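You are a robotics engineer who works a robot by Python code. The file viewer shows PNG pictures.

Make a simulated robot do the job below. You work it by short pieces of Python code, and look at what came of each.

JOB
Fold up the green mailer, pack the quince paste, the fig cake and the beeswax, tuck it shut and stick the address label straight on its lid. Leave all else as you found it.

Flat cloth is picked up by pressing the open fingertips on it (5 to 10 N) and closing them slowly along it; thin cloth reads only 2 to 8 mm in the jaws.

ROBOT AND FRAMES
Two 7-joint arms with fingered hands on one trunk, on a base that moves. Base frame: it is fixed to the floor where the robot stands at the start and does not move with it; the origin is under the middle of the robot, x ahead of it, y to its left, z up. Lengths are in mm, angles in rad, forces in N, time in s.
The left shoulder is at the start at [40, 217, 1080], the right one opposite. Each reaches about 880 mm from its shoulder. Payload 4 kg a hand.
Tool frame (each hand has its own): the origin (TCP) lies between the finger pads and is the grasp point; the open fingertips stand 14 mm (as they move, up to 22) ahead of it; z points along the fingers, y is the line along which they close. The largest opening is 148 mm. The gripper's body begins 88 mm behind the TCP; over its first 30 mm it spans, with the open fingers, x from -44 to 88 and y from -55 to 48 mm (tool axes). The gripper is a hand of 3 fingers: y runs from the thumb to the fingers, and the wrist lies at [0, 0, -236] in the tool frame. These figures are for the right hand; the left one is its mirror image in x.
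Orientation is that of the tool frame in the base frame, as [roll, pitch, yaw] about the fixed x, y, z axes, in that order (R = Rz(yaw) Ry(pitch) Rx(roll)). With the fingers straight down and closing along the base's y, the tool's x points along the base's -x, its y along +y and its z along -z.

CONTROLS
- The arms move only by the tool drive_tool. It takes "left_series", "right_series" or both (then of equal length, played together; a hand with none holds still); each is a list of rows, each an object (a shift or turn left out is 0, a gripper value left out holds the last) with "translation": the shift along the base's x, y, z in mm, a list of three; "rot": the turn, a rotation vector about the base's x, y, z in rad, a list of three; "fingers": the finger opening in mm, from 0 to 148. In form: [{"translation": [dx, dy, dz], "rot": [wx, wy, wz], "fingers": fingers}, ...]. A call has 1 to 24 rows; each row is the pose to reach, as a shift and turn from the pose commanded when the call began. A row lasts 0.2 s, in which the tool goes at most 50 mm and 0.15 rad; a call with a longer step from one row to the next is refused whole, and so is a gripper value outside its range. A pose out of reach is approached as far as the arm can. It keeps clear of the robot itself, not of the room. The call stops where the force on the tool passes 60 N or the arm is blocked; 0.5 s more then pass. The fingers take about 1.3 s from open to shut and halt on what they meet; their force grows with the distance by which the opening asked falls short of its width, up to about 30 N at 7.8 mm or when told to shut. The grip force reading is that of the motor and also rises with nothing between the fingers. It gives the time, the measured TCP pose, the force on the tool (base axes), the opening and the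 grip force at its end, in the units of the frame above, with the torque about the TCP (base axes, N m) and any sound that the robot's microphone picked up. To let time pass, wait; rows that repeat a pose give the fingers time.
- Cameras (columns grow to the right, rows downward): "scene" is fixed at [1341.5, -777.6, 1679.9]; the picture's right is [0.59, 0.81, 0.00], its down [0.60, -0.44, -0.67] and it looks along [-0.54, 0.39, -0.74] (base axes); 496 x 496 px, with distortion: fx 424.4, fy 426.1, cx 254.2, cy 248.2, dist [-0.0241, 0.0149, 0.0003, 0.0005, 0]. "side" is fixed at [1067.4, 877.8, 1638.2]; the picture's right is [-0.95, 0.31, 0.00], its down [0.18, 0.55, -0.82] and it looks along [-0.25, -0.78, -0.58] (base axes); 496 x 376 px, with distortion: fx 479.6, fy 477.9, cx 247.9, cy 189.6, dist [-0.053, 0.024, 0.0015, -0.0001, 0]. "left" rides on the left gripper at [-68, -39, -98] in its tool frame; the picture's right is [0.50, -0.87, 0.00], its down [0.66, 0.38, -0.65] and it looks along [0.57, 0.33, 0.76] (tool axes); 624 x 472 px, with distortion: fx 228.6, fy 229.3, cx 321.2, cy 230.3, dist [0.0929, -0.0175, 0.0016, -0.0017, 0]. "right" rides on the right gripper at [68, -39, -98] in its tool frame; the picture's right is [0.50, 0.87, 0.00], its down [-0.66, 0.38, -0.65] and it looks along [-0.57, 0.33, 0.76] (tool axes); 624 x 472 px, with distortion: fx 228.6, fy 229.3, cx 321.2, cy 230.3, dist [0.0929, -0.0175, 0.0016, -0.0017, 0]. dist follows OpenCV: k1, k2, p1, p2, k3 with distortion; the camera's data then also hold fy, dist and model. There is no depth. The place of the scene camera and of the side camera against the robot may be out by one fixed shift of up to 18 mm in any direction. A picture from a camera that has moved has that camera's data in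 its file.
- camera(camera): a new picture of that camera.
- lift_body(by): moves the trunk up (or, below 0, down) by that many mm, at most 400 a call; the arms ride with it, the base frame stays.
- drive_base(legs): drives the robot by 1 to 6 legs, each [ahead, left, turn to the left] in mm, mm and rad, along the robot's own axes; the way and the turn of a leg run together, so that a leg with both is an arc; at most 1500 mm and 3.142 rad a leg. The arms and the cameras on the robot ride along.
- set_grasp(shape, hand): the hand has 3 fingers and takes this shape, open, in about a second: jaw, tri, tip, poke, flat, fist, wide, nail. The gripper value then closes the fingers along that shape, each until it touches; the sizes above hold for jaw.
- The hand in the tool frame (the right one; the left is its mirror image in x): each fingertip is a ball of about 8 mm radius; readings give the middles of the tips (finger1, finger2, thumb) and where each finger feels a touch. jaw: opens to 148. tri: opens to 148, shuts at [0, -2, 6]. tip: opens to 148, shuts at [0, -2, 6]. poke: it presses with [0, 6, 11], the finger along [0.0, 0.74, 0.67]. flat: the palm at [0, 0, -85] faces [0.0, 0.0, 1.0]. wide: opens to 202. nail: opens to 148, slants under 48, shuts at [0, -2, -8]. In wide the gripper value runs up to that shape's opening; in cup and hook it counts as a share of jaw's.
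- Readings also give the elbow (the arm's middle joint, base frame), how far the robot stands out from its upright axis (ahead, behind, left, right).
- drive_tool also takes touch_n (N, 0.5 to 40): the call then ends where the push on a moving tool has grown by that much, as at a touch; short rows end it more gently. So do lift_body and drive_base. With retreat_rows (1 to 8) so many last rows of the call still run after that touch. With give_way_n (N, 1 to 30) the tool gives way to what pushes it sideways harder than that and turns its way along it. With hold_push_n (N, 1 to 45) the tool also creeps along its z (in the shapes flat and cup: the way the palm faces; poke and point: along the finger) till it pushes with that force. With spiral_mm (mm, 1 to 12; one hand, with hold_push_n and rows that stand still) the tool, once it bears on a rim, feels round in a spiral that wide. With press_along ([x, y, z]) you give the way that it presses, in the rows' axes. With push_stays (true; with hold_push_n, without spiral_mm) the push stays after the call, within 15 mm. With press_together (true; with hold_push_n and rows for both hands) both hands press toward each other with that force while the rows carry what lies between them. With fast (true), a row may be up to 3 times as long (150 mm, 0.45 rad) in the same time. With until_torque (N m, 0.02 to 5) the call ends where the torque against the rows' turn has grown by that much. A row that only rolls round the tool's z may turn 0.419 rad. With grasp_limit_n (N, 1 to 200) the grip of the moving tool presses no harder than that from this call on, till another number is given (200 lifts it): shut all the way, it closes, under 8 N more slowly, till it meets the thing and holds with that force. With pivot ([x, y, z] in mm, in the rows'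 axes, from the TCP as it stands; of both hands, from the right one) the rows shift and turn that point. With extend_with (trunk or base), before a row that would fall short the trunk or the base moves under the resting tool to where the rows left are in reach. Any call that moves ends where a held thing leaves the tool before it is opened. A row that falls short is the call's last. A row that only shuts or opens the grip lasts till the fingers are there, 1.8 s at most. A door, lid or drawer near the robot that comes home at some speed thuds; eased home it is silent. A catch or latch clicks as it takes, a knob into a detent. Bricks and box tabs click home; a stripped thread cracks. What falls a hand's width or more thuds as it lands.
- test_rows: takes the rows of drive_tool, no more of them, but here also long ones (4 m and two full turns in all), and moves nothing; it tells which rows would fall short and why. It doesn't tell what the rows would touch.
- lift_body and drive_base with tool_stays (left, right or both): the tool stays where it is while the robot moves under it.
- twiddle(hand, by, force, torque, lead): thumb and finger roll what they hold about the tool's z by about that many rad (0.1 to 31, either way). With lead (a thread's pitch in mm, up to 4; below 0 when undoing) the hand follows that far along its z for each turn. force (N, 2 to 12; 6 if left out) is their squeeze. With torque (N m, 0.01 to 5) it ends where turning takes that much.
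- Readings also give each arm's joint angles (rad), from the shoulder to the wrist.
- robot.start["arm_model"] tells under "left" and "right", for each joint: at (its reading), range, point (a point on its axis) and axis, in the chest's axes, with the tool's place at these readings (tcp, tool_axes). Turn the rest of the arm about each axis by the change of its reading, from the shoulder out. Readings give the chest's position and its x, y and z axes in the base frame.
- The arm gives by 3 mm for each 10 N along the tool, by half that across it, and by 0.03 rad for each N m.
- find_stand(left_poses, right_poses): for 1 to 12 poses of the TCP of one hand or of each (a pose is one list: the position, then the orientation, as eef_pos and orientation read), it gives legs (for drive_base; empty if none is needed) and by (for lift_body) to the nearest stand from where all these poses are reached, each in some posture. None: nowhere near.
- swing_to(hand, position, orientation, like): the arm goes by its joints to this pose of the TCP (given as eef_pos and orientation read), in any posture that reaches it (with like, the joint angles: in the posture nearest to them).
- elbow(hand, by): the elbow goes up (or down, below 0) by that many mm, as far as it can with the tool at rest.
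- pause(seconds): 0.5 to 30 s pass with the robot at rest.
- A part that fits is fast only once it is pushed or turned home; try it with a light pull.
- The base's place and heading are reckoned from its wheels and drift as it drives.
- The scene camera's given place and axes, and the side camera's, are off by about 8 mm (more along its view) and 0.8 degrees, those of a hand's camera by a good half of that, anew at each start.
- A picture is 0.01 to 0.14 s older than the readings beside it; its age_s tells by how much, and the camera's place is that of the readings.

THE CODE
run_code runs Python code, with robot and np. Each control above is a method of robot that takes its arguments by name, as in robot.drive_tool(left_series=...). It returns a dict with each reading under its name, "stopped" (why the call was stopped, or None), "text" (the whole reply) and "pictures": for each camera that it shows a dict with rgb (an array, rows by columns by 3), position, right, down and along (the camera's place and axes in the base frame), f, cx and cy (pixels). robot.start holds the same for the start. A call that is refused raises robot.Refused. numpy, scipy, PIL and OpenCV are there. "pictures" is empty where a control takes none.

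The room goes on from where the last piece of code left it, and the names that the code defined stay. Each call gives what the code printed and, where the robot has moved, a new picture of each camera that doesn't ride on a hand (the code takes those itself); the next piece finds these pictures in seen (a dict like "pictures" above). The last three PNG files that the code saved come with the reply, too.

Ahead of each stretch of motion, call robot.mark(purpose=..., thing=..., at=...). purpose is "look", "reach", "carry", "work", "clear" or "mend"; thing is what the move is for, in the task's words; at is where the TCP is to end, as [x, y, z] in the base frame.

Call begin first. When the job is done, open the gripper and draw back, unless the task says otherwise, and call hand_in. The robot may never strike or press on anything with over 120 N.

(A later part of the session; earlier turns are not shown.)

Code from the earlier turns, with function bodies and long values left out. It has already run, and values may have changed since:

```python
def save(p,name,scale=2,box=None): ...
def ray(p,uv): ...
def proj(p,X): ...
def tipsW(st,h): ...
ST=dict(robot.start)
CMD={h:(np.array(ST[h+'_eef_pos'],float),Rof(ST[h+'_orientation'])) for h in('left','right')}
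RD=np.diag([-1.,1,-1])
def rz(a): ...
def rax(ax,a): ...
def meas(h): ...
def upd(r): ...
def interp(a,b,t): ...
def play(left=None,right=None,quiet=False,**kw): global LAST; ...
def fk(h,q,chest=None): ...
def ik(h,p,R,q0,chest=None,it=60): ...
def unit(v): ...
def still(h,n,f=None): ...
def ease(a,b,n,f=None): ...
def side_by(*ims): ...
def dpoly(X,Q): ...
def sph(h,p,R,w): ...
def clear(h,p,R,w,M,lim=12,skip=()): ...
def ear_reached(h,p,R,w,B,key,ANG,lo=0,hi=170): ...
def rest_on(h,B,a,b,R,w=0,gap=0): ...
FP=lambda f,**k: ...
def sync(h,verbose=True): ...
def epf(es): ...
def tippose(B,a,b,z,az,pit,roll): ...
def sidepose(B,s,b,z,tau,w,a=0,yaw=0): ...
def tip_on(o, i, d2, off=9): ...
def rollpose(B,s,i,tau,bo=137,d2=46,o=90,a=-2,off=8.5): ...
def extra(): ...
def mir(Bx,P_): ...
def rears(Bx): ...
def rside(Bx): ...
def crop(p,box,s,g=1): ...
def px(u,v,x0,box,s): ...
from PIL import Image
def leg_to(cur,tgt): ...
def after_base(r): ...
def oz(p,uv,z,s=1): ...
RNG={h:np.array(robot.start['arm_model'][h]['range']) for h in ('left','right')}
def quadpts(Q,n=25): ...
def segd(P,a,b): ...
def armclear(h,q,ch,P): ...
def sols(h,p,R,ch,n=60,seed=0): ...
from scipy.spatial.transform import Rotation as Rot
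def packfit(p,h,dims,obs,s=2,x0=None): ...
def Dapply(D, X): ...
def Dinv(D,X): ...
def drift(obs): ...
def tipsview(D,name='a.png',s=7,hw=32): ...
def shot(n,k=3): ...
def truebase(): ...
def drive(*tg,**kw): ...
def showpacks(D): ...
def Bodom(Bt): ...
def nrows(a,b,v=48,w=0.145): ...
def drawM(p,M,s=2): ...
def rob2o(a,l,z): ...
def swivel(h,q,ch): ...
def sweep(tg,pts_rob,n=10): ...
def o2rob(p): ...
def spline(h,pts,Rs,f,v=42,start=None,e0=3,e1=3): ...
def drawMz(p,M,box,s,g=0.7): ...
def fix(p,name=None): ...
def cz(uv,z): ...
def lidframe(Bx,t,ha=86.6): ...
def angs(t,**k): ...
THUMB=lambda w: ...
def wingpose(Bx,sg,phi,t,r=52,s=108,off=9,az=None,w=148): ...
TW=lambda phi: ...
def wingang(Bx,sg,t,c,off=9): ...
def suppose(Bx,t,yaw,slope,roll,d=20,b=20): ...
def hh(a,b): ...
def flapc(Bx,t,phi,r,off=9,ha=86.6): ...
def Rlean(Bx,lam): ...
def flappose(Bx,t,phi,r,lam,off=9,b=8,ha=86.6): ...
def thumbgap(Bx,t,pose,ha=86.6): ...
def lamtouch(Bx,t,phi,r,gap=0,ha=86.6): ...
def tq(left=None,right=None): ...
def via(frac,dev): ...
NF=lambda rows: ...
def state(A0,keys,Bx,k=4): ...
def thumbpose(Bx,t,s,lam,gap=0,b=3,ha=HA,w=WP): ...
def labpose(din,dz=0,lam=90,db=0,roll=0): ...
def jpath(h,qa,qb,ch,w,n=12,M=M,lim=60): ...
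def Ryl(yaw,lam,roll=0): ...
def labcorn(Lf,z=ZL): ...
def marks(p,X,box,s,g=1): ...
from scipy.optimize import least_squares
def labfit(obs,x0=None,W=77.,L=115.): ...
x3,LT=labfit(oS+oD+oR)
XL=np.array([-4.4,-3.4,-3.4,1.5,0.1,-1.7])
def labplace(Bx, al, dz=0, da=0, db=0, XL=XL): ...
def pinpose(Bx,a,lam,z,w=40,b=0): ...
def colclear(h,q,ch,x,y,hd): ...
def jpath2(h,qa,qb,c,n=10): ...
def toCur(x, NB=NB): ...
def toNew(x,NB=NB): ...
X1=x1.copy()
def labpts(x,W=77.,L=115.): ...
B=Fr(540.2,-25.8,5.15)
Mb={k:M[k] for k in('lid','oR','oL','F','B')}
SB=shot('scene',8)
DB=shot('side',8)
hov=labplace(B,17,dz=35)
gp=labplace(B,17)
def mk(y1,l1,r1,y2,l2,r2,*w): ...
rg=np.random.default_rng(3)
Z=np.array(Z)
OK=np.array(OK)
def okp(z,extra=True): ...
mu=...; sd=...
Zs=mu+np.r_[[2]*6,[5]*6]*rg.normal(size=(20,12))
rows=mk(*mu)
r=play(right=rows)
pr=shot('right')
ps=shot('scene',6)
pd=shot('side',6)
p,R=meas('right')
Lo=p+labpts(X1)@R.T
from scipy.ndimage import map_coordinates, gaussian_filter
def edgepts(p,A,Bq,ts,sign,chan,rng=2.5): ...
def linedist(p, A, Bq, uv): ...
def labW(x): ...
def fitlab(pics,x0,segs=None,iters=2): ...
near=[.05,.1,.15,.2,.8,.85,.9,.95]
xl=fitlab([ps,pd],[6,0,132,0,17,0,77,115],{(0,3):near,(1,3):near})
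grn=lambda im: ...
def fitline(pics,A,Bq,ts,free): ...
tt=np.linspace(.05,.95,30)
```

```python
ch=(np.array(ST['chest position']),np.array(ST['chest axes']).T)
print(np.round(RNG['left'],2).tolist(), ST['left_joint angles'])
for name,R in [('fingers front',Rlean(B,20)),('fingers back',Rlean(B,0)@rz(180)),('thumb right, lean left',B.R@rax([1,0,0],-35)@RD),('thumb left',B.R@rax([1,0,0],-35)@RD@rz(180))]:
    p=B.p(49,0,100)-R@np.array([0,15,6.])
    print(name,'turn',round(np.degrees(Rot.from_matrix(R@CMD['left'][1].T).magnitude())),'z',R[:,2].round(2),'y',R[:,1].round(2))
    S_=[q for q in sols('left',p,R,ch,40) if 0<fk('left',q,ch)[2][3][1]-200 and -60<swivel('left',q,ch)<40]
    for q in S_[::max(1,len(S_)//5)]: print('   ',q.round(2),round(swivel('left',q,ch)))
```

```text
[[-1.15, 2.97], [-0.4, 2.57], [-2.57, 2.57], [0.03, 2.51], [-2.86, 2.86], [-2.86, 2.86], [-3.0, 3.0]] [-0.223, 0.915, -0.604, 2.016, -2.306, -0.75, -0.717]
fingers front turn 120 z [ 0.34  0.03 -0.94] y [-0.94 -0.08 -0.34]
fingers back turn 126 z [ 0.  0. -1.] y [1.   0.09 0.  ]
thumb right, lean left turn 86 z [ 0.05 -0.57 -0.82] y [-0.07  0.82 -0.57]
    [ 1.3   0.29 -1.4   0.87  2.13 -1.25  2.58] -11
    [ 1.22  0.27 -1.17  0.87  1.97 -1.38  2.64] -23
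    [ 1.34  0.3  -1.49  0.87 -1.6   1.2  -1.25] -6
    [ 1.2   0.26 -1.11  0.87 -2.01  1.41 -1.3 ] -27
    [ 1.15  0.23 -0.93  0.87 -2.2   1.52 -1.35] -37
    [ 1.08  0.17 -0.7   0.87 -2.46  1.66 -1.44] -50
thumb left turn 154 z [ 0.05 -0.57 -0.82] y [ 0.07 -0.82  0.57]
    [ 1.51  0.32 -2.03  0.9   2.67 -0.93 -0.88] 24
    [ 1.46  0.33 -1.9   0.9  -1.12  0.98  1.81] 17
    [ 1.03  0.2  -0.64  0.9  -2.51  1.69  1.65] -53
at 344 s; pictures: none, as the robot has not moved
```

```python
for name,R in [('fingers front',Rlean(B,22))]:
    p=B.p(49,0,100)-R@np.array([0,15,6.])
    S_=[q for q in sols('left',p,R,ch,60) if -60<swivel('left',q,ch)<60 and q[2]<0]
    for q in S_[::max(1,len(S_)//10)]: print('   ',q.round(2),round(swivel('left',q,ch)),fk('left',q,ch)[2][3].round())
sync('left')
LH=pinpose(B,47,22,125,44)
def mkL(z):
    Rm=Rot.from_rotvec(np.radians(z[:3])).as_matrix()@interp(CMD['left'],LH[:2],0.5)[1]
    return spline('left',[z[3:6],LH[0]],[Rm,LH[1]],44,v=44,e0=2,e1=2)
LP=pinpose(B,49,22,91,44)
cnt=0; good=[]
for i in range(60):
    z=np.r_[rg.normal(size=3)*(0 if i==0 else 25),np.array([540,130,990.])+(0 if i==0 else 1)*rg.normal(size=3)*[40,30,25]]
    rows=mkL(z)
    if len(rows)>23: continue
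    s=tq(NF(rows+[LP]),None)
    if i<3: print(len(rows),s)
    if 'fall short' not in s: good.append(z); print(len(rows),z.round())
```

```text
[ 1.71 -0.01 -2.34  1.03  1.99 -1.03 -1.55] 44 [ 352.  161. 1241.]
    [ 1.51  0.11 -1.83  1.03  1.67 -1.4  -1.45] 12 [ 358.  195. 1179.]
    [ 1.16  0.06 -1.04  1.03  1.23 -1.89 -1.52] -35 [ 334.  184. 1079.]
    [ 1.77 -0.08 -2.53  1.03 -1.45  0.89  1.04] 56 [ 345.  140. 1259.]
    [ 1.52  0.1  -1.85  1.03 -2.24  1.38  0.9 ] 13 [ 359.  194. 1182.]
    [ 1.47  0.11 -1.75  1.03 -2.35  1.45  0.85] 7 [ 358.  197. 1169.]
    [ 1.39  0.12 -1.57  1.03 -2.54  1.58  0.76] -3 [ 355.  200. 1145.]
    [ 1.36  0.12 -1.5   1.03 -2.62  1.63  0.72] -8 [ 353.  200. 1135.]
    [ 1.34  0.12 -1.45  1.03 -2.67  1.65  0.69] -10 [ 351.  199. 1129.]
    [ 1.33  0.12 -1.44  1.03 -2.69  1.66  0.68] -12 [ 351.  199. 1127.]
    [ 1.27  0.11 -1.31  1.03 -2.82  1.74  0.6 ] -19 [ 346.  196. 1111.]
    [ 1.06 -0.03 -0.75  1.03  2.83  2.01  0.2 ] -54 [ 316.  160. 1050.]
left commanded minus measured [-0.1  0.4  0.4]
19 every row is in reach
19 [  0.  -0.  -0. 540. 130. 990.]
20 every row is in reach
20 [ 12. -16. -23. 523. 158. 949.]
20 [ -20.   -5.   -4.  563.  135. 1011.]
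20 [  4. -12.  14. 555. 154. 985.]
21 [ -5.  -4. -38. 556. 109. 970.]
23 [  46.    3.    8.  516.   70. 1002.]
23 [ 22.  26.  47. 536. 145. 936.]
21 [  -9.    3.   31.  613.  178. 1001.]
19 [ -4.  -2.  -1. 545. 165. 985.]
22 [ 17.   8.  39. 542. 138. 992.]
23 [  40.  -28.  -22.  529.  152. 1012.]
23 [  3. -47.  22. 443. 124. 967.]
21 [   8.  -25.   21.  552.  148. 1016.]
21 [ 28.  -6.  19. 558. 152. 993.]
20 [-19.  15.  30. 538. 154. 959.]
21 [ -26.   -9.  -25.  540.  131. 1028.]
22 [-14.  30. -26. 529. 153. 997.]
23 [   9.   30.  -34.  503.  175. 1019.]
23 [ 42.  -1.  25. 444. 143. 966.]
21 [ 29. -17.   6. 564. 165. 983.]
19 [ 10.   4.   6. 539. 167. 998.]
20 [  -2.  -28.  -10.  539.  173. 1002.]
19 [ -8.  18.  15. 522. 143. 963.]
23 [   2.   50.   24.  565.  156. 1007.]
21 [ -29.  -11.  -17.  558.  157. 1040.]
20 [ -3. -28.   7. 539. 138. 991.]
20 [  13.  -14.    8.  579.  136. 1004.]
20 [-15.  22.  -2. 515. 124. 981.]
23 [  -4.  -13.   42.  576.  144. 1002.]
20 [  -2.   20.   -5.  537.  108. 1020.]
21 [ 12. -38.   7. 566. 114. 962.]
22 [ -3.  37. -22. 529.  66. 972.]
20 [ -6. -22. -25. 528. 110. 985.]
23 [-26.   8. -37. 556. 139. 987.]
22 [  39.  -14.    8.  517.  174. 1016.]
20 [ 19. -11.  -8. 594. 113. 937.]
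21 [  -8.   28.  -20.  573.   79. 1002.]
21 [  3.   6. -34. 519.  92. 958.]
20 [-14.  35.   9. 508. 124. 966.]
22 [ -15.    4.  -38.  550.  110. 1016.]
21 [-24.   4. -22. 558.  77. 975.]
22 [-23. -41. -11. 530. 111. 963.]
at 344 s; pictures: scene, side
```

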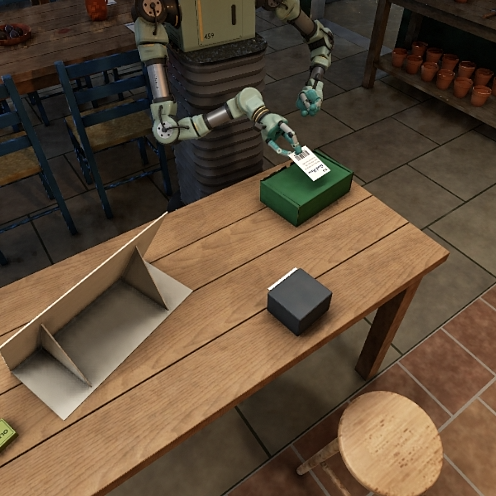

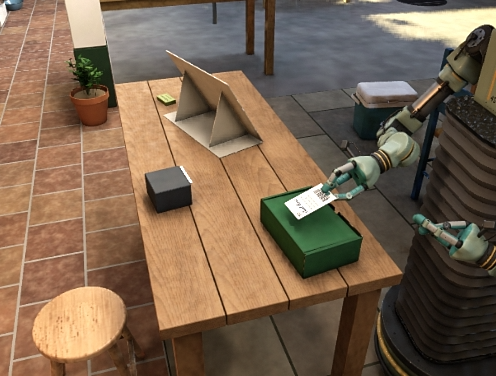

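```python
cL=B.p(3.6,-0.6,131)
Q=rz(-0.45); p0,R0=CMD['right']
RP=(cL+Q@(p0-cL)+B.R@np.array([2.8,0.5,-32]),Q@R0)
rowsR=ease(CMD['right'],RP,7,0)
z0=np.r_[0,0,0,540,135,990.]
rowsL=mkL(z0)
def dab(a,z,lam=1,w=44): return pinpose(B,a,lam,z,w)
seq=rowsL+[LP,pinpose(B,40,18,100,44),dab(5,100,4),dab(-2,86),dab(-2,100),dab(-44,100),dab(-44,86),dab(-44,120)]
print(tq(NF(seq[:24]),None)); print(tq(NF(rowsL[1::2]+seq[len(rowsL)-1:]),None))
print(tq(None,rowsR+[(RP[0]+B.R@np.array([-40,0,-3]),RP[1],30),(RP[0]+B.R@np.array([-45,-60,40]),RP[1],60)]))
for i,x in enumerate(rowsL):
    xr=rowsR[min(i,6)]; w=148 if i<6 else 44
    X,rad,_=sph('left',x[0],x[1],w); Lc=xr[0]+np.r_[labpts(XL),labpts(XL)[:1]]@xr[1].T
    print(x[0].round(),hh((x[0],x[1],w),xr),round((dpoly(X,Lc)-rad).min()),clear('left',x[0],x[1],w,Mb,40))
print(hh(LP,(RP[0],RP[1],30)))
```

```text
every row is in reach
every row is in reach
every row is in reach
[342. 156. 945.] 121 180 {}
[363. 156. 953.] 121 163 {}
[395. 155. 963.] 111 140 {}
[425. 153. 971.] 101 120 {}
[453. 151. 978.] 94 105 {}
[478. 148. 983.] 91 93 {}
[500. 145. 986.] 127 122 {}
[519. 141. 989.] 126 119 {}
[534. 137. 990.] 125 116 {}
[545. 132. 990.] 123 113 {}
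[556. 123. 987.] 118 107 {}
[566. 111. 983.] 106 97 {}
[575.  94. 977.] 92 85 {}
[583.  75. 968.] 78 73 {}
[589.  54. 958.] 65 61 {}
[594.  30. 946.] 57 51 {}
[597.   5. 933.] 55 40 {}
[598. -12. 923.] 59 31 {}
[599. -21. 918.] 62 27 {'lid:f1': 37, 'lid:f2': 37}
38
at 344 s; pictures: scene, side
```

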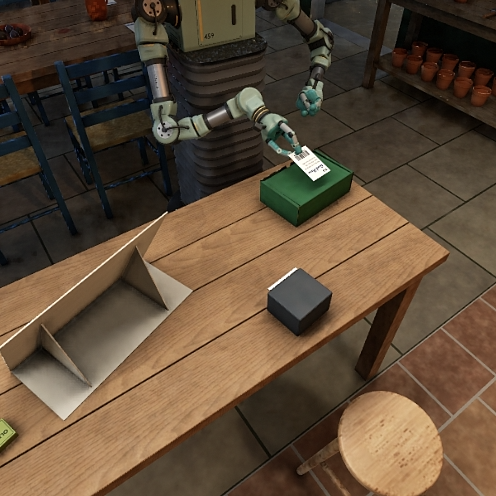

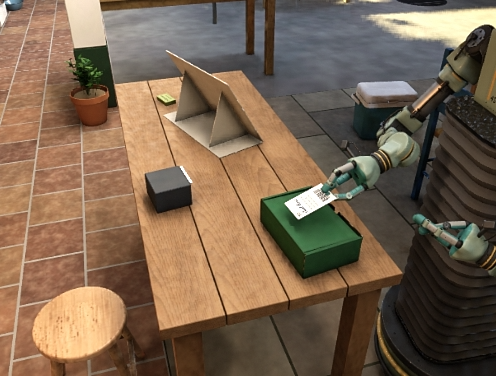

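```python
robot.mark(purpose='reach',thing='address label (left hand to pin its far end)',at=LH[0].round().tolist())
r=robot.set_grasp(shape='jaw',hand='left'); upd(r)
ws=np.interp(range(len(rowsL)),[0,9],[135,44])
rl=[(x[0],x[1],float(w)) for x,w in zip(rowsL,ws)]
rr=still('right',8,0)+ease(CMD['right'],RP,8,0)
rr+= [rr[-1]]*(len(rl)-len(rr))
print(tq(rl,rr))
r=play(left=rl,right=rr)
print(ST['left_joint angles'],ST['left_elbow'],ST['chest position'])
pl=shot('left'); pr=shot('right'); side_by(Image.fromarray(pl['rgb']).resize((936,708),Image.LANCZOS),Image.fromarray(pr['rgb']).resize((936,708),Image.LANCZOS)).save('b.png')
ps=shot('scene',6); pd=shot('side',6)
Lo=labW([6.4,-0.1,99.3,0.2,17.4,0,77,114.3])
side_by(marks(ps,Lo,(252,120,362,235),8),marks(pd,Lo,(252,165,370,285),8)).save('a.png')
print([np.round(B.R.T@(x-B.c),1) for x in tipsW(ST,'left')],[np.round(B.R.T@(x-B.c),1) for x in tipsW(ST,'right')])
```

```text
left hand would fall short: row 7, 8, 9, 10, 11, 12, 13, 14, 15, 16, 17, 18, 19 (row 7: joint 5 at its end (1 is at the shoulder); short by 4.0 mm and 0.017 rad; another posture of the arm reaches the last pose; with extend_with the robot looks for a place fro
t 346.8 stopped: None
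  left pos [494.0, 144.8, 985.7] ori [-1.673, 0.412, -2.037] F [0.3, 0.4, 0.4] T [-0.02, 0.01, 0.0] w 67.9 g 0.0
  right pos [495.6, -33.1, 926.6] ori [-1.894, 0.031, -1.491] F [-0.1, -0.7, 0.1] T [0.0, 0.01, 0.01] w 0.8 g 15.2
  > left hand out of reach, approached as far as the arm can: row 7 (row 7: the arm would meet the robot's body; short by 6.0 mm and 0.035 rad)
  > right_touch: [-, -, [-0.7, -4.0, 4.9]]
[0.054, 0.045, 0.141, 2.238, -2.869, 1.038, -1.063] [44.1, 248.8, 847.2] [-72.2, 29.3, 1209.6]
[array([ -7.6, 205.4, 200.4]), array([-40.7, 153.2, 173.8]), array([-31.5, 154.7, 242.2])] [array([-41.2,  -5.8, 140.8]), array([-41. ,   3.9, 140.7]), array([-37. ,  -3.3, 152.1])]
at 347 s; pictures: scene, side, b.png, a.png
```

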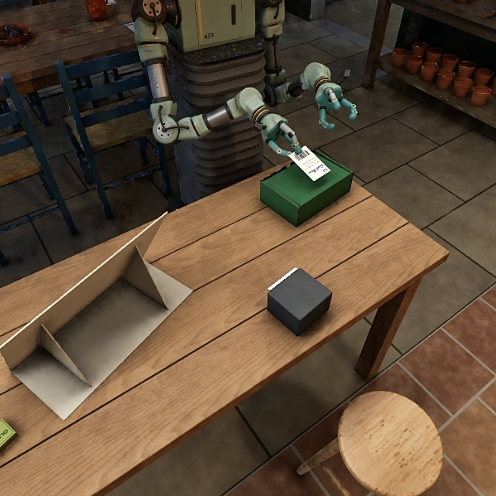

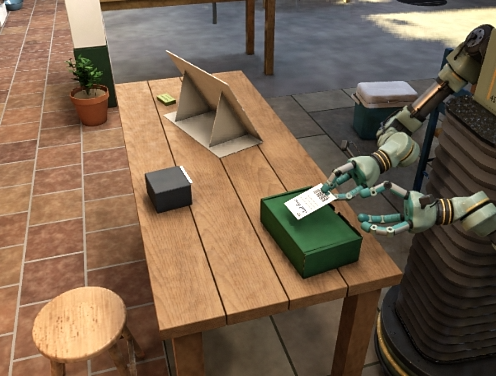

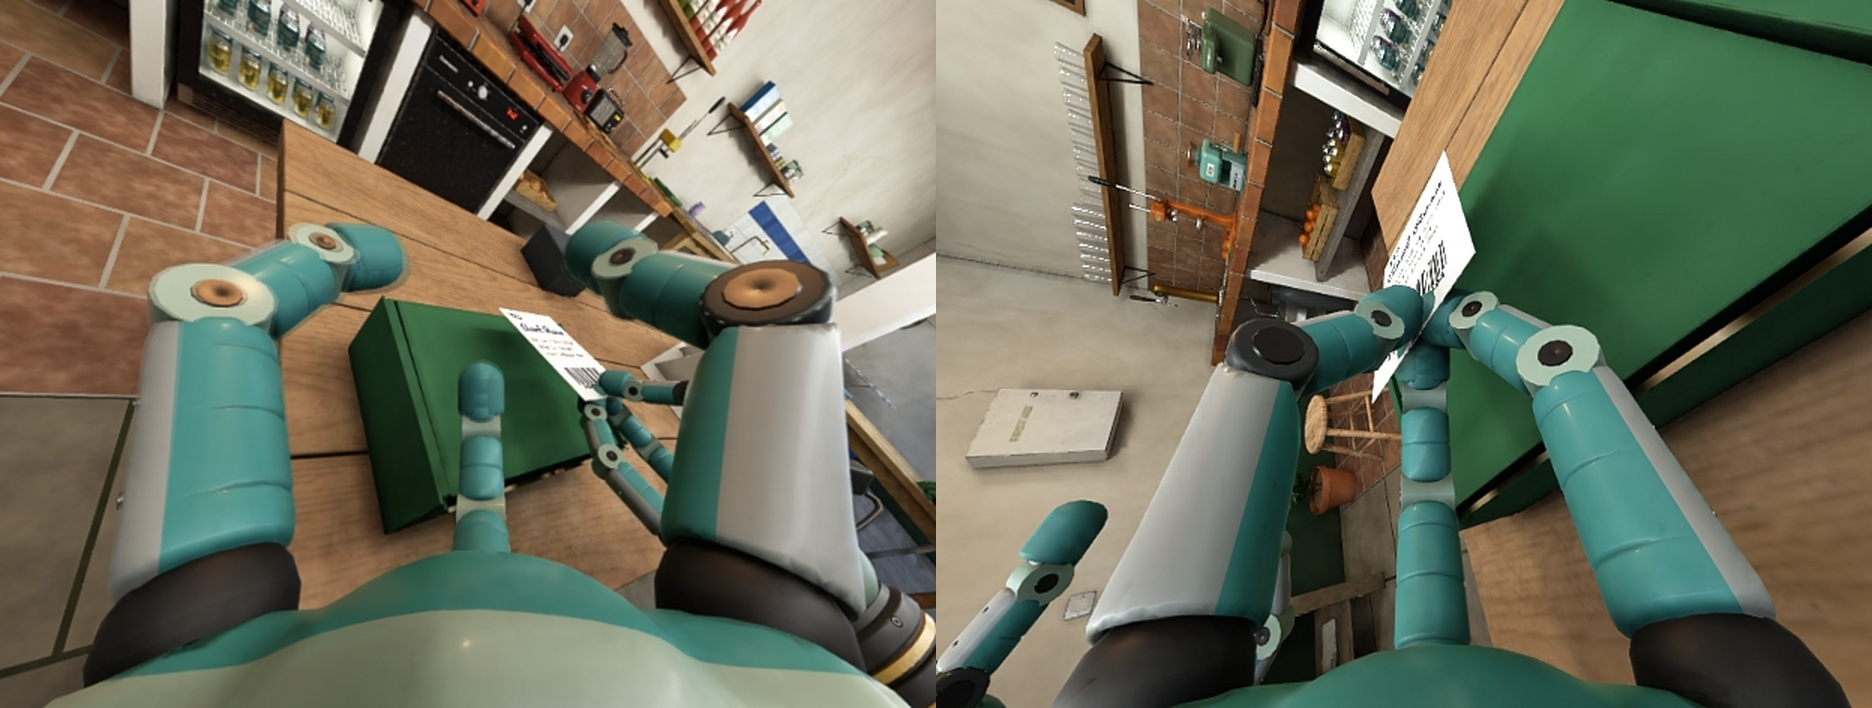

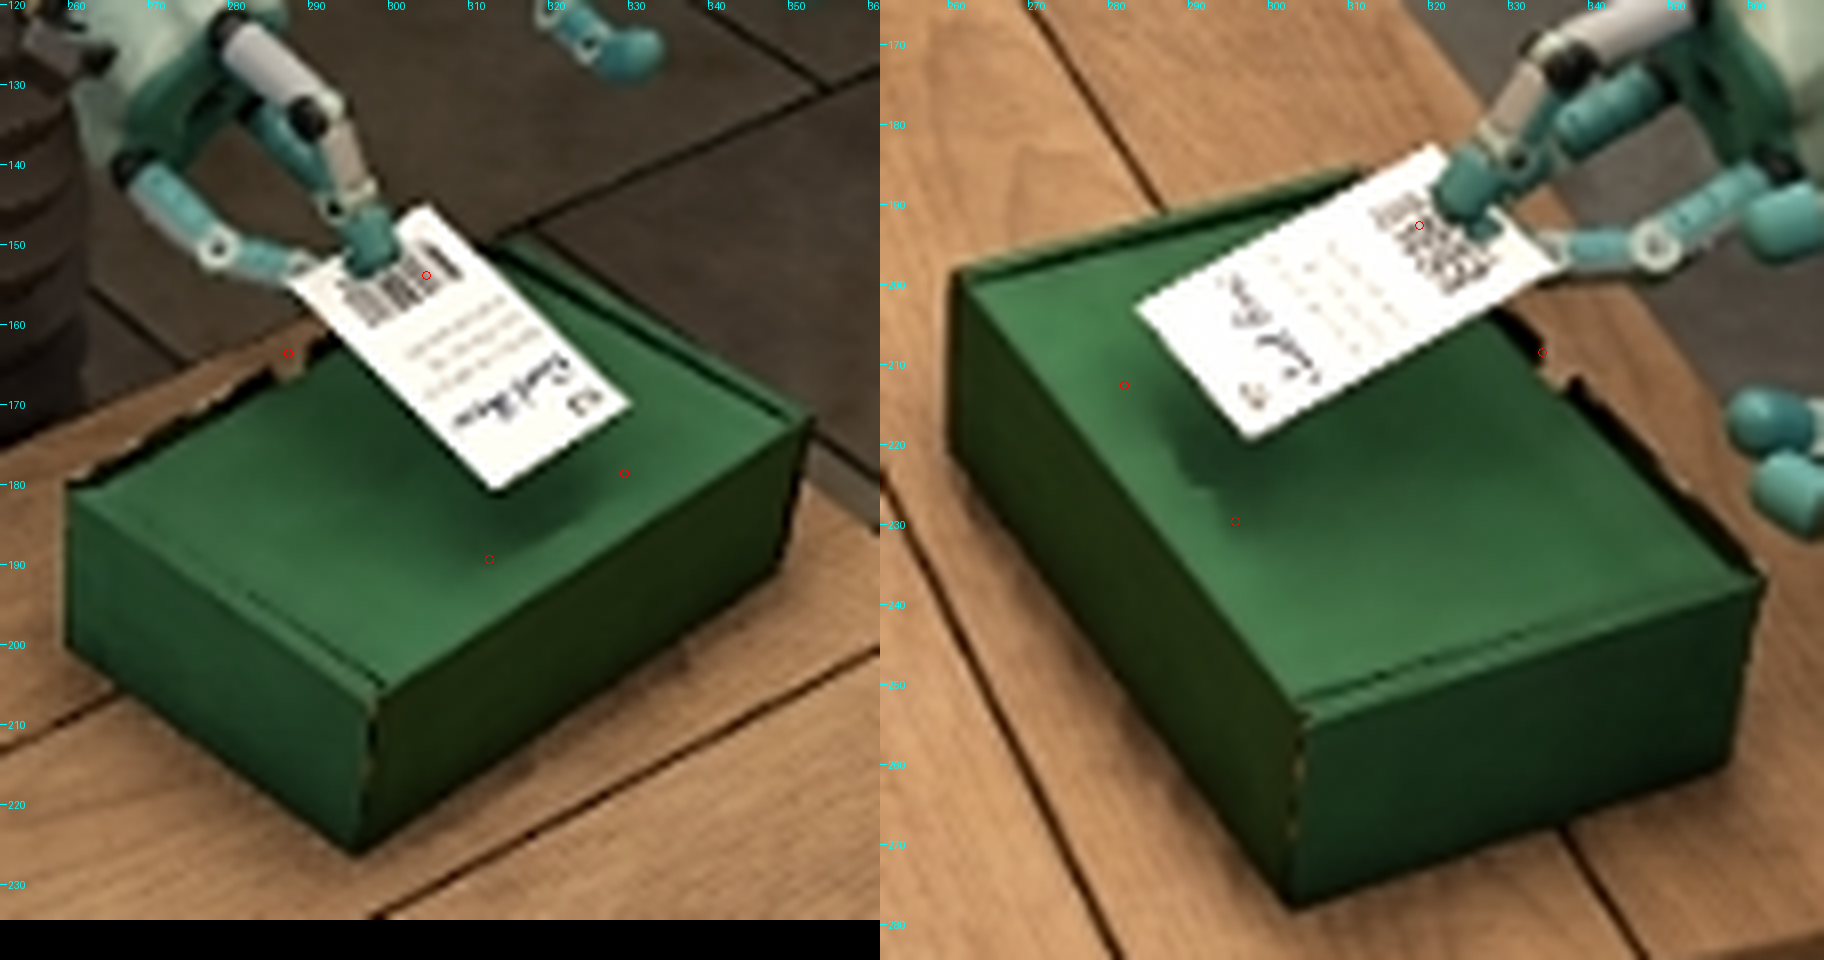

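```python
sync('left'); sync('right')
def mkL(z):
    Rm=Rot.from_rotvec(np.radians(z[:3])).as_matrix()@interp(CMD['left'],LH[:2],0.45)[1]
    rows=spline('left',[z[3:6],LH[0]],[Rm,LH[1]],44,v=44,e0=2,e1=2)
    ws=np.interp(range(len(rows)),[0,3],[60,44]); return [(x[0],x[1],float(w)) for x,w in zip(rows,ws)]
def mkR(n): 
    rr=still('right',max(n-11,0),0)+ease(CMD['right'],RP,8,0); return rr+[rr[-1]]*(n-len(rr))
tail=[LP,dab(5,100,4),dab(-2,86),dab(-44,86)]
def okL(z):
    rl=mkL(z)
    if len(rl)>20: return False
    rl=rl+tail
    rr=mkR(len(rl)-4); rr+=[rr[-1]]+[(RP[0]+B.R@np.array([-40,-30,20]),RP[1],0)]*3
    try: return 'fall short' not in tq(rl,rr)
    except Exception as e: return False
mu=np.array([0,0,0,555,95,975.]); sd=np.array([20,20,20,30,30,20.])
print(okL(mu),len(mkL(mu)))
for it in range(3):
    Zs=mu+sd*rg.normal(size=(60,6)); o=np.array([okL(z) for z in Zs])
    if o.sum()<3: print('few',o.sum(),Zs[o].round()); break
    mu=Zs[o].mean(0); sd=Zs[o].std(0)*.8; print(o.mean(),mu.round(1),okL(mu),len(mkL(mu)))
```

```text
left commanded minus measured [ 1.3  0.8 -1.8]
right commanded minus measured [-1.8 -1.6 -0.2]
False 13
few 0 []
at 347 s; pictures: scene, side
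```

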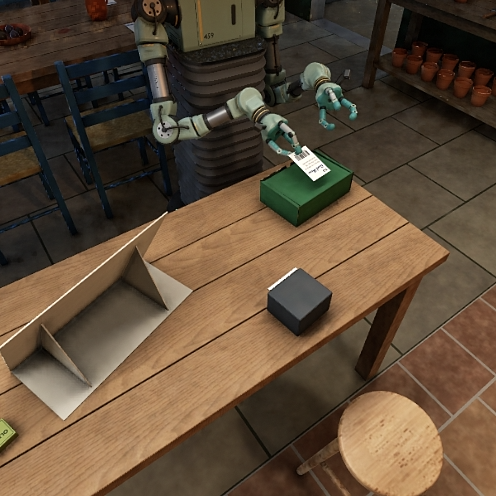

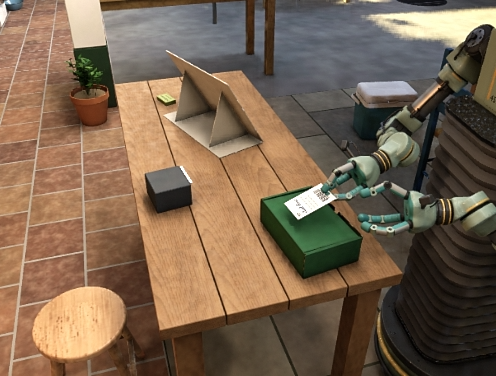

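```python
print(tq(mkL(mu),None))
ch=(np.array(ST['chest position']),np.array(ST['chest axes']).T); q0=np.array(ST['left_joint angles'])
p,R=meas('left')
S_=[q for q in sols('left',p,R,ch,60) if q[5]>0]
for q in S_[::max(1,len(S_)//10)]: print('   ',q.round(2),round(swivel('left',q,ch)),fk('left',q,ch)[2][3].round())
LH2=pinpose(B,47,22,160,44)
q1,e1,e2=ik('left',LH2[0],LH2[1],[1.55,0.1,-1.9,1.03,-2.2,1.35,0.9],ch); print(q1.round(2),e1)
xr=(*meas('right'),0); Lc=xr[0]+np.r_[labpts(XL),labpts(XL)[:1]]@xr[1].T
for u in np.linspace(0,1,11):
    q=q0*(1-u)+q1*u; p,R,pts,_=fk('left',q,ch); X,rad,_=sph('left',p,R,68)
    print(round(u,1),p.round(),R[:,2].round(2),'el',pts[3].round(),hh((p,R,68),xr),round((dpoly(X,Lc)-rad).min()),clear('left',p,R,68,Mb,60))
```

```text
left hand would fall short: row 1, 2, 3, 4, 5, 6, 7, 8, 9, 10, 11, 12, 13 (row 1: joint 5 at its end (1 is at the shoulder); short by 5.0 mm and 0.035 rad; another posture of the arm reaches the last pose; with extend_with the robot looks for a place from whic
    [ 1.52  0.87 -2.34  2.22  2.02  1.51  1.31] 32 [ 283.  464. 1176.]
    [ 1.42  0.93 -2.19  2.22  2.06  1.42  1.25] 26 [ 268.  478. 1156.]
    [ 1.17  1.   -1.86  2.22  2.14  1.27  1.13] 14 [ 239.  497. 1114.]
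    [ 0.57  0.96 -1.09  2.22  2.37  0.99  0.8 ] -10 [ 174.  500. 1024.]
    [ 0.51  0.94 -1.    2.22  2.41  0.96  0.75] -13 [ 166.  497. 1012.]
    [ 0.37  0.87 -0.79  2.22  2.52  0.89  0.59] -22 [145. 485. 982.]
    [ 0.11 -0.16  0.31  2.22 -2.83  1.21 -1.39] -77 [ 56. 179. 853.]
    [ 0.11 -0.16  0.31  2.22 -2.83  1.21 -1.39] -77 [ 56. 179. 853.]
    [ 0.11 -0.16  0.31  2.22 -2.83  1.21 -1.39] -77 [ 56. 179. 853.]
    [ 0.11 -0.16  0.31  2.22 -2.83  1.21 -1.39] -77 [ 56. 179. 853.]
    [ 0.11 -0.16  0.31  2.22 -2.83  1.21 -1.39] -77 [ 56. 179. 853.]
    [ 0.11 -0.16  0.31  2.22 -2.83  1.21 -1.39] -77 [ 56. 179. 853.]
    [ 0.11 -0.16  0.31  2.22 -2.83  1.21 -1.39] -77 [ 56. 179. 853.]
    [ 0.11 -0.16  0.31  2.22 -2.83  1.21 -1.39] -77 [ 56. 179. 853.]
    [ 0.11 -0.16  0.31  2.22 -2.83  1.21 -1.39] -77 [ 56. 179. 853.]
    [ 0.11 -0.16  0.31  2.22 -2.83  1.21 -1.39] -77 [ 56. 179. 853.]
    [ 0.11 -0.16  0.31  2.22 -2.83  1.21 -1.39] -77 [ 56. 179. 853.]
    [ 0.11 -0.16  0.31  2.22 -2.83  1.21 -1.39] -77 [ 56. 179. 853.]
[ 1.65  0.12 -1.88  1.1  -2.15  1.44  0.88] 0.051219377843718654
0.0 [489. 147. 989.] [ 0.91 -0.41 -0.09] el [ 48. 252. 847.] 110 108 {}
0.1 [ 500.   36. 1013.] [ 0.77 -0.63 -0.07] el [104. 240. 860.] 27 45 {}
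0.2 [ 487.  -65. 1031.] [ 0.59 -0.8  -0.1 ] el [156. 229. 881.] -4 67 {}
0.3 [ 460. -146. 1034.] [ 0.4  -0.9  -0.18] el [204. 218. 909.] 7 72 {}
0.4 [ 431. -202. 1020.] [ 0.23 -0.92 -0.32] el [246. 210. 944.] 2 100 {}
0.5 [ 411. -232.  991.] [ 0.12 -0.87 -0.49] el [281. 203. 983.] -9 115 {}
0.6 [ 409. -234.  955.] [ 0.08 -0.75 -0.66] el [ 311.  198. 1028.] -15 102 {}
0.7 [ 432. -210.  923.] [ 0.1  -0.59 -0.81] el [ 334.  195. 1075.] -25 73 {'lid:f1': 51, 'oR:f1': 40, 'F:f1': 41}
0.8 [ 476. -163.  906.] [ 0.17 -0.39 -0.91] el [ 349.  194. 1125.] -12 31 {'lid:f1': 18, 'oR:f1': 29, 'oR:f2': 50, 'oR:th': 51, 'F:f1': 15, 'F:f2': 52}
0.9 [535. -99. 914.] [ 0.27 -0.18 -0.95] el [ 358.  196. 1176.] -5 -6 {'lid:f1': 31, 'lid:f2': 39, 'lid:th': 52, 'oR:f2': 41, 'F:f2': 49}
1.0 [599. -21. 953.] [ 0.37  0.03 -0.93] el [ 360.  200. 1229.] 64 25 {}
at 347 s; pictures: scene, side
```

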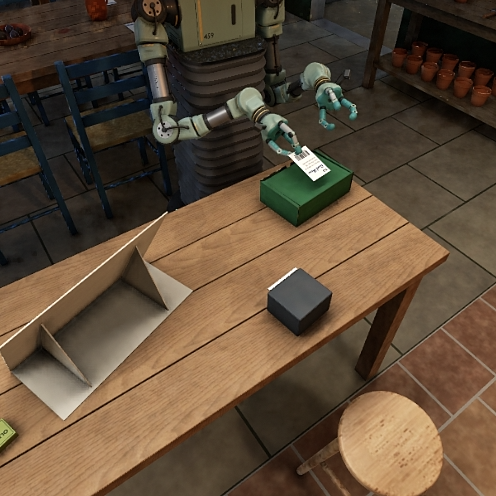

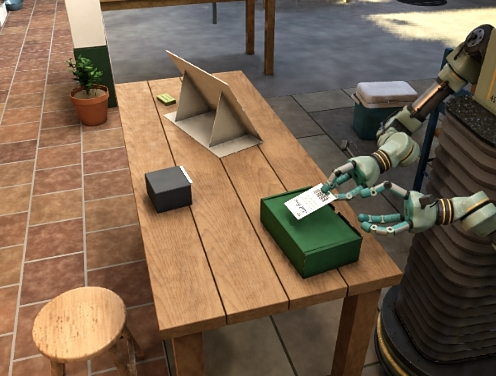

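```python
def Rh(hd,lam,roll): return rz(hd)@Rlean(B,lam)@rz(roll)
Rc=CMD['left'][1]; zc=Rc[:,2]; hd0=np.degrees(np.arctan2(zc[1],zc[0]))-B.ang; lam0=np.degrees(np.arccos(-zc[2]))
print(hd0,lam0,np.degrees(Rot.from_matrix(Rh(hd0,lam0,0).T@Rc).as_rotvec()).round(1))
def mkL(z):
    R1=Rh(*z[:3]); R2=Rh(*z[6:9])
    rows=spline('left',[z[3:6],z[9:12],LH[0]],[R1,R2,LH[1]],44,v=46,e0=1,e1=2)
    ws=np.interp(range(len(rows)),[0,3],[60,44]); return [(x[0],x[1],float(w)) for x,w in zip(rows,ws)]
def okL(z,v=False):
    rl=mkL(z)
    if len(rl)>21: return False
    rl=rl+[LP,dab(-2,86),dab(-44,86)]
    rr=mkR(len(rl)-3); rr+=[rr[-1]]+[(RP[0]+B.R@np.array([-40,-30,20]),RP[1],0)]*2
    try: s=tq(rl,rr)
    except Exception as e: s='fall short '+str(e)
    if v: print(s)
    return 'fall short' not in s
mu=np.array([-52,62,-25,520,125,985, -40,35,-25,570,60,955.]); sd=np.array([15,10,15,30,25,25,20,10,20,25,25,15.])
print(okL(mu,True),len(mkL(mu)))
for it in range(3):
    Zs=mu+sd*rg.normal(size=(70,12)); o=np.array([okL(z) for z in Zs])
    if o.sum()<3: print('few',o.sum(),Zs[o].round()); break
    mu=Zs[o].mean(0); sd=Zs[o].std(0)*.85; print(o.mean(),mu.round(1),okL(mu),len(mkL(mu)))
```

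```text
-29.509697134182048 84.63567022991505 [-0.  -0.  23.7]
left hand would fall short: row 2, 3, 4, 5, 6, 7, 8, 9, 10, 11, 12, 13, 14, 15, 16, 17, 18, 19, 20 (row 2: joint 5 at its end (1 is at the shoulder); short by 2.0 mm and 0.157 rad; another posture of the arm reaches the last pose; with extend_with the robot lo
False 17
0.12857142857142856 [-63.6  64.5  -9.1 529.2 135.8 972.7 -46.7  36.1 -34.3 567.8  55.2 954.2] True 19
0.6142857142857143 [-64.8  65.6  -8.2 529.1 136.5 969.8 -48.1  35.3 -32.9 570.7  50.4 953.5] True 19
0.9428571428571428 [-65.1  65.6  -8.5 534.2 138.4 970.1 -48.8  35.8 -32.1 571.1  51.9 953.8] True 19
at 347 s; pictures: scene, side
```

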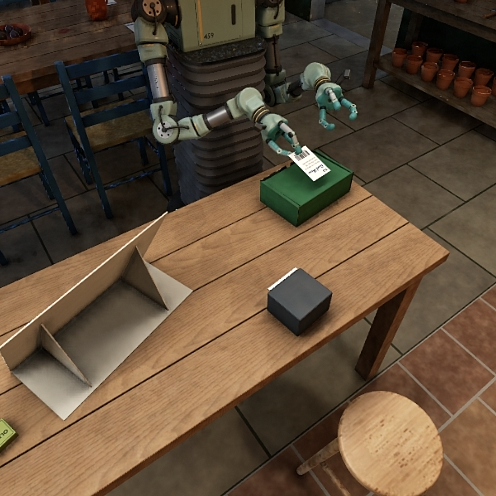

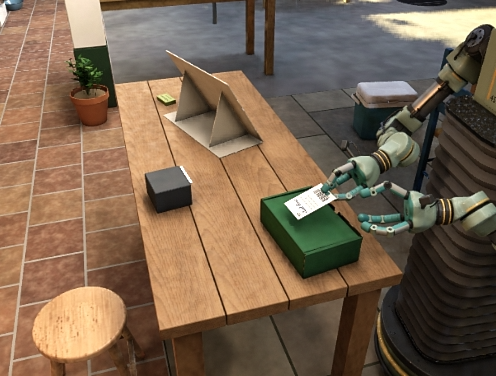

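```python
CMD['right']=(hov[0],hov[1])
rl=mkL(mu); rr=mkR(len(rl)); worst=1e9
for x,xr in zip(rl,rr):
    X,rad,_=sph('left',*x); Lc=xr[0]+np.r_[labpts(XL),labpts(XL)[:1]]@xr[1].T
    a1=hh(x,xr); a2=round((dpoly(X,Lc)-rad).min()); worst=min(worst,a1,a2); print(x[0].round(),a1,a2,clear('left',*x,Mb,40))
s=tq(rl,rr); print(s)
assert 'fall short' not in s and worst>18
robot.mark(purpose='reach',thing='address label (left hand to pin its far end)',at=LH[0].round().tolist())
r=play(left=rl,right=rr)
print(ST['left_joint angles'],ST['left_elbow'],ST['chest position'])
pl=shot('left'); pr=shot('right'); side_by(Image.fromarray(pl['rgb']).resize((936,708),Image.LANCZOS),Image.fromarray(pr['rgb']).resize((936,708),Image.LANCZOS)).save('b.png')
ps=shot('scene',6); pd=shot('side',6)
Lo=labW([6.4,-0.1,99.3,0.2,17.4,0,77,114.3])
side_by(marks(ps,Lo,(252,120,362,235),8),marks(pd,Lo,(252,165,370,285),8)).save('a.png')
print([np.round(B.R.T@(x-B.c),1) for x in tipsW(ST,'left')],[np.round(B.R.T@(x-B.c),1) for x in tipsW(ST,'right')])
```

```text
[498. 146. 983.] 112 109 {}
[505. 145. 981.] 115 110 {}
[511. 144. 979.] 118 111 {}
[517. 143. 977.] 121 112 {}
[522. 142. 975.] 123 111 {}
[528. 140. 972.] 125 111 {}
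[534. 138. 970.] 126 110 {}
[540. 134. 968.] 122 104 {}
[545. 125. 966.] 115 95 {}
[550. 112. 964.] 106 84 {}
[555.  97. 962.] 97 72 {}
[561.  81. 960.] 85 62 {}
[566.  65. 957.] 73 56 {}
[572.  49. 953.] 64 54 {}
[578.  34. 947.] 56 51 {}
[585.  16. 939.] 51 46 {}
[592.  -2. 929.] 52 34 {}
[596. -14. 922.] 58 29 {}
[599. -21. 918.] 62 27 {'lid:f1': 37, 'lid:f2': 37}
every row is in reach
t 352.1 stopped: None
  left pos [596.1, -18.8, 919.5] ori [-2.755, -0.002, -1.489] F [-0.2, 0.0, -0.9] T [0.02, 0.0, 0.02] w 44.0 g 0.0
  right pos [497.4, -34.2, 894.8] ori [-1.895, 0.03, -1.497] F [-0.3, 0.4, -0.2] T [-0.02, 0.01, 0.03] w 0.8 g 15.4
  > right_touch: [-, -, [0.2, -4.1, 4.9]]
[1.318, 0.154, -1.321, 1.15, -2.819, 1.817, 0.613] [353.9, 210.0, 1126.2] [-68.9, 27.7, 1209.8]
Traceback (most recent call last):
  File "code109", line 1, in shot
    def shot(n,k=3): return fix(avgcam(n,k),n)
                            ~~~^^^^^^^^^^^^^^^
  File "code135", line 3, in fix
    q=fix0(p,name); nm=name or p.get('name')
  File "code5", line 59, in fix
    return adj(p,CAL[p['name']])
  File "code5", line 9, in adj
    q=dict(p); R=Rc(p)
                 ~~^^^
TypeError: 'numpy.ndarray' object is not callable
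at 352 s; pictures: scene, side
```

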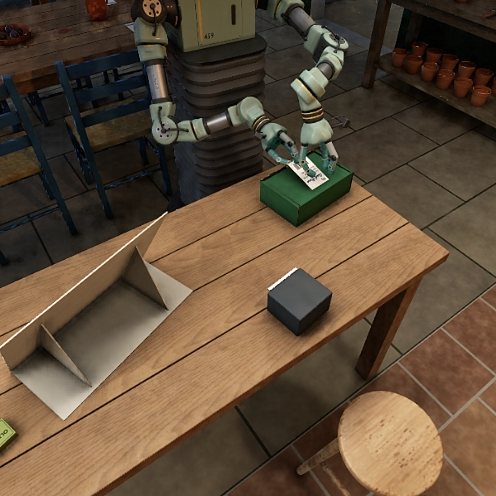

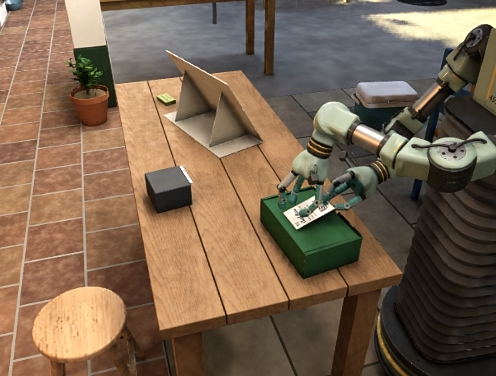

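```python
def Rc(p): return np.array([p['right'],p['down'],p['along']],float)
pl=shot('left'); pr=shot('right')
ps=shot('scene',6); pd=shot('side',6)
Lo=labW([6.4,-0.1,99.3,0.2,17.4,0,77,114.3])
lidm=[B.p(a,b,z) for a,z in((83,79),(-75,75)) for b in(-112,0,112)]
side_by(marks(pl,list(Lo)+lidm,(0,0,624,472),1.5),marks(pr,list(Lo)+lidm,(0,0,624,472),1.5)).save('b.png')
side_by(marks(ps,Lo,(252,120,362,235),8),marks(pd,Lo,(252,165,370,285),8)).save('a.png')
print([np.round(B.R.T@(x-B.c),1) for x in tipsW(ST,'left')],[np.round(B.R.T@(x-B.c),1) for x in tipsW(ST,'right')])
p,R=meas('right'); print(((p+labpts(XL)@R.T-B.c)@B.R).round(1))
```

```text
[array([ 44.5,  27.5, 126.7]), array([ 44.8, -24.2, 126.6]), array([ 86.1,   1.7, 143. ])] [array([-39.5,  -7.1, 109. ]), array([-39.3,   2.6, 108.9]), array([-35.3,  -4.6, 120.3])]
[[-45.1  38.3 117.6]
 [ 64.8  37.4  83.8]
 [ 64.1 -39.6  83.7]
 [-45.8 -38.7 117.5]]
at 352 s; pictures: b.png, a.png
```

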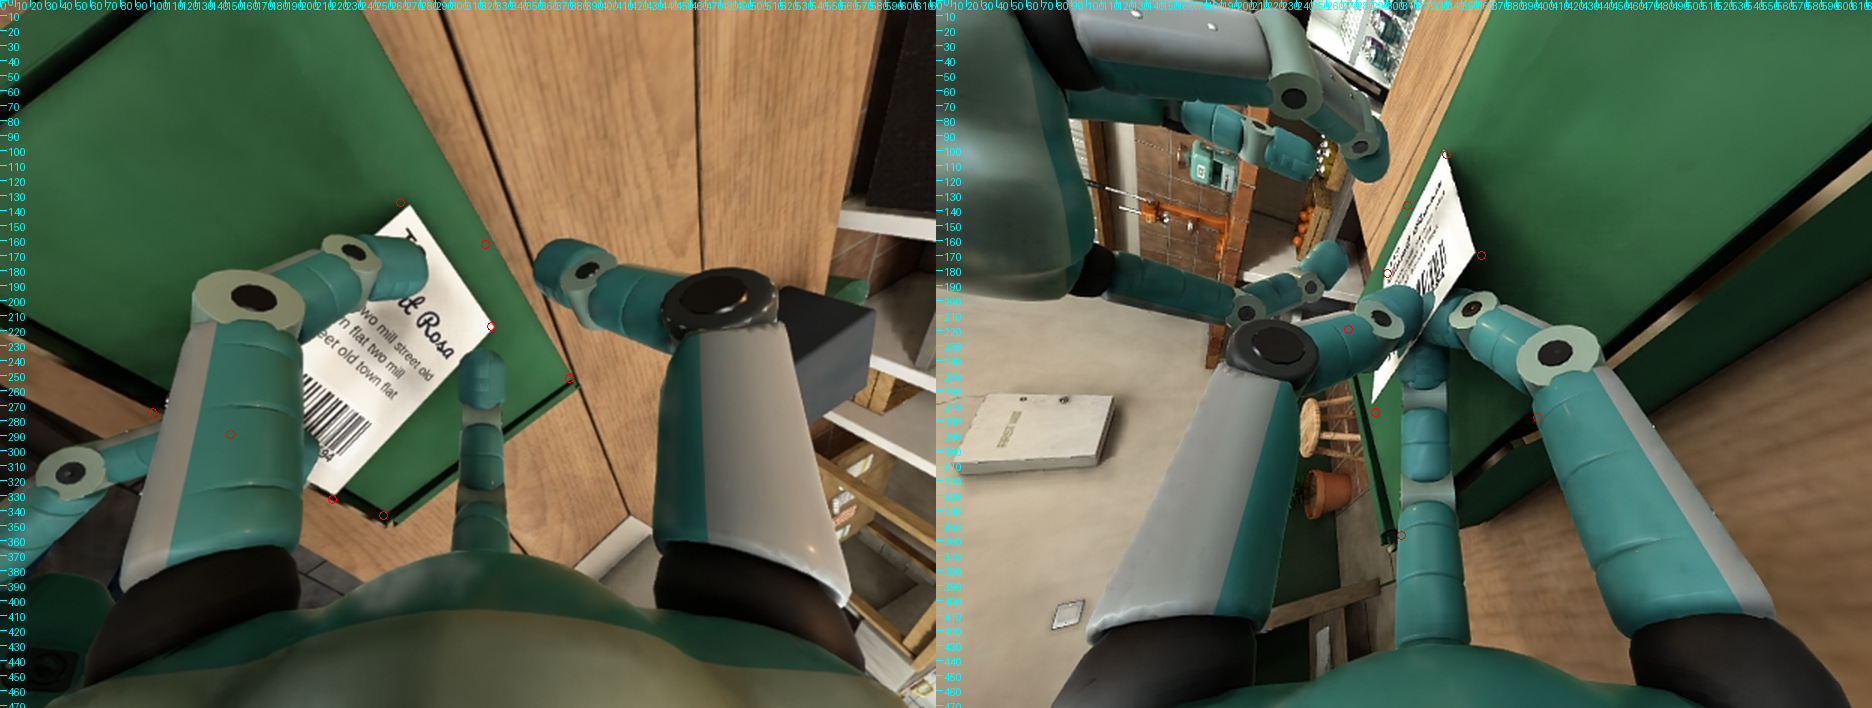

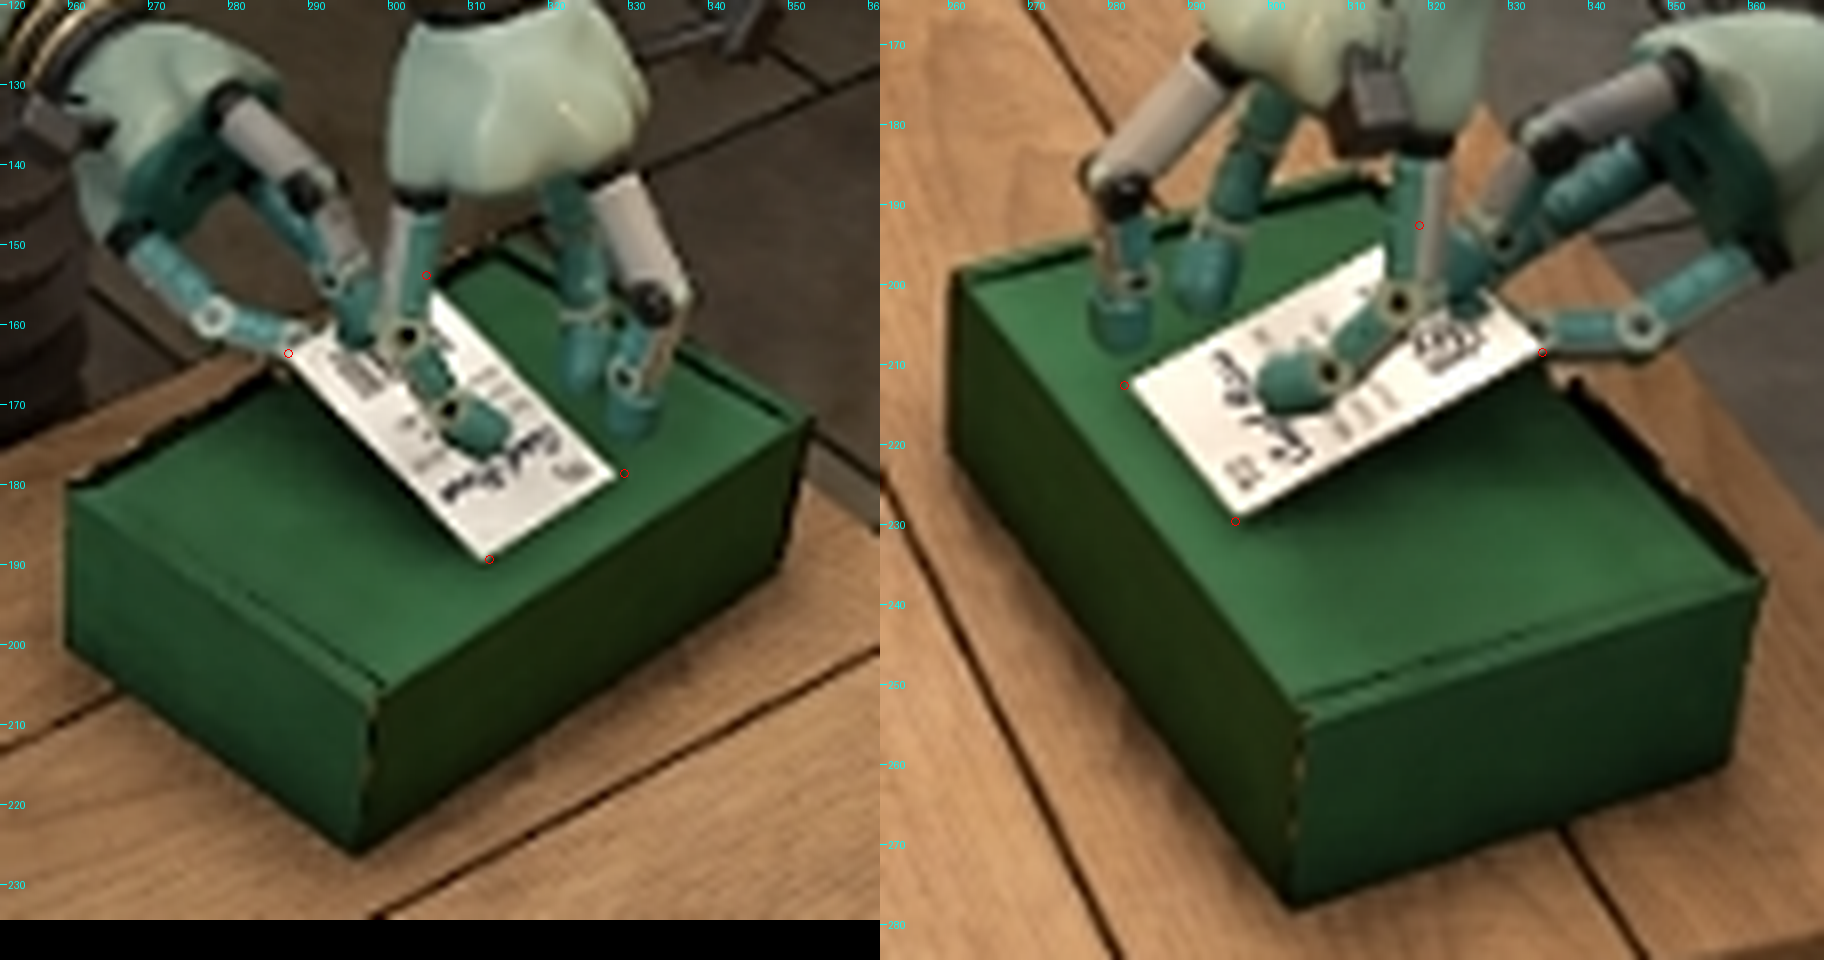

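```python
def onz(p,uv,z):
    d=ray(p,uv); o=np.array(p['position']); X=o+d*((B.c[2]+z-o[2])/d[:,2])[:,None]; return (X-B.c)@B.R
red=lambda im:im[...,0]
e1=edgepts(pl,Lo[1]+B.R@[2,0,0],Lo[2]+B.R@[1,0,0],np.linspace(.08,.92,25),0,red,5); P1=onz(pl,e1,83)
e2=edgepts(pl,B.p(85,100,79.5),B.p(85,-100,79.5),np.linspace(.0,1,40),0,red,5); P2=onz(pl,e2,79.5)
for P_ in (P1,P2):
    c=np.polyfit(P_[:,1],P_[:,0],1); print('a at b=0',c[1].round(1),'yaw',np.degrees(-np.arctan(c[0])).round(2),'rms',np.std(P_[:,0]-np.polyval(c,P_[:,1])).round(2))
print(onz(pl,np.array([[273,136.5],[329,217]]),83).round(1))
xl2=fitlab([ps,pd],[5.5,-0.5,99.3,0.2,17.4,0,77,114.3],{(0,3):[],(0,0):np.linspace(.1,.5,8),(1,3):[.7,.75,.8,.85,.9,.95],(1,2):np.linspace(.05,.75,10)})
```

```text
a at b=0 62.8 yaw -1.08 rms 0.03
a at b=0 87.0 yaw 0.21 rms 1.03
[[ 63.5  35.5  83. ]
 [ 62.3 -38.9  83. ]]
label a,b,z,yaw,pitch,roll,W,L [  4.51  -1.76  98.84   0.    17.23   0.37  76.78 114.17] med 0.05
at 352 s; pictures: none, as the robot has not moved
```

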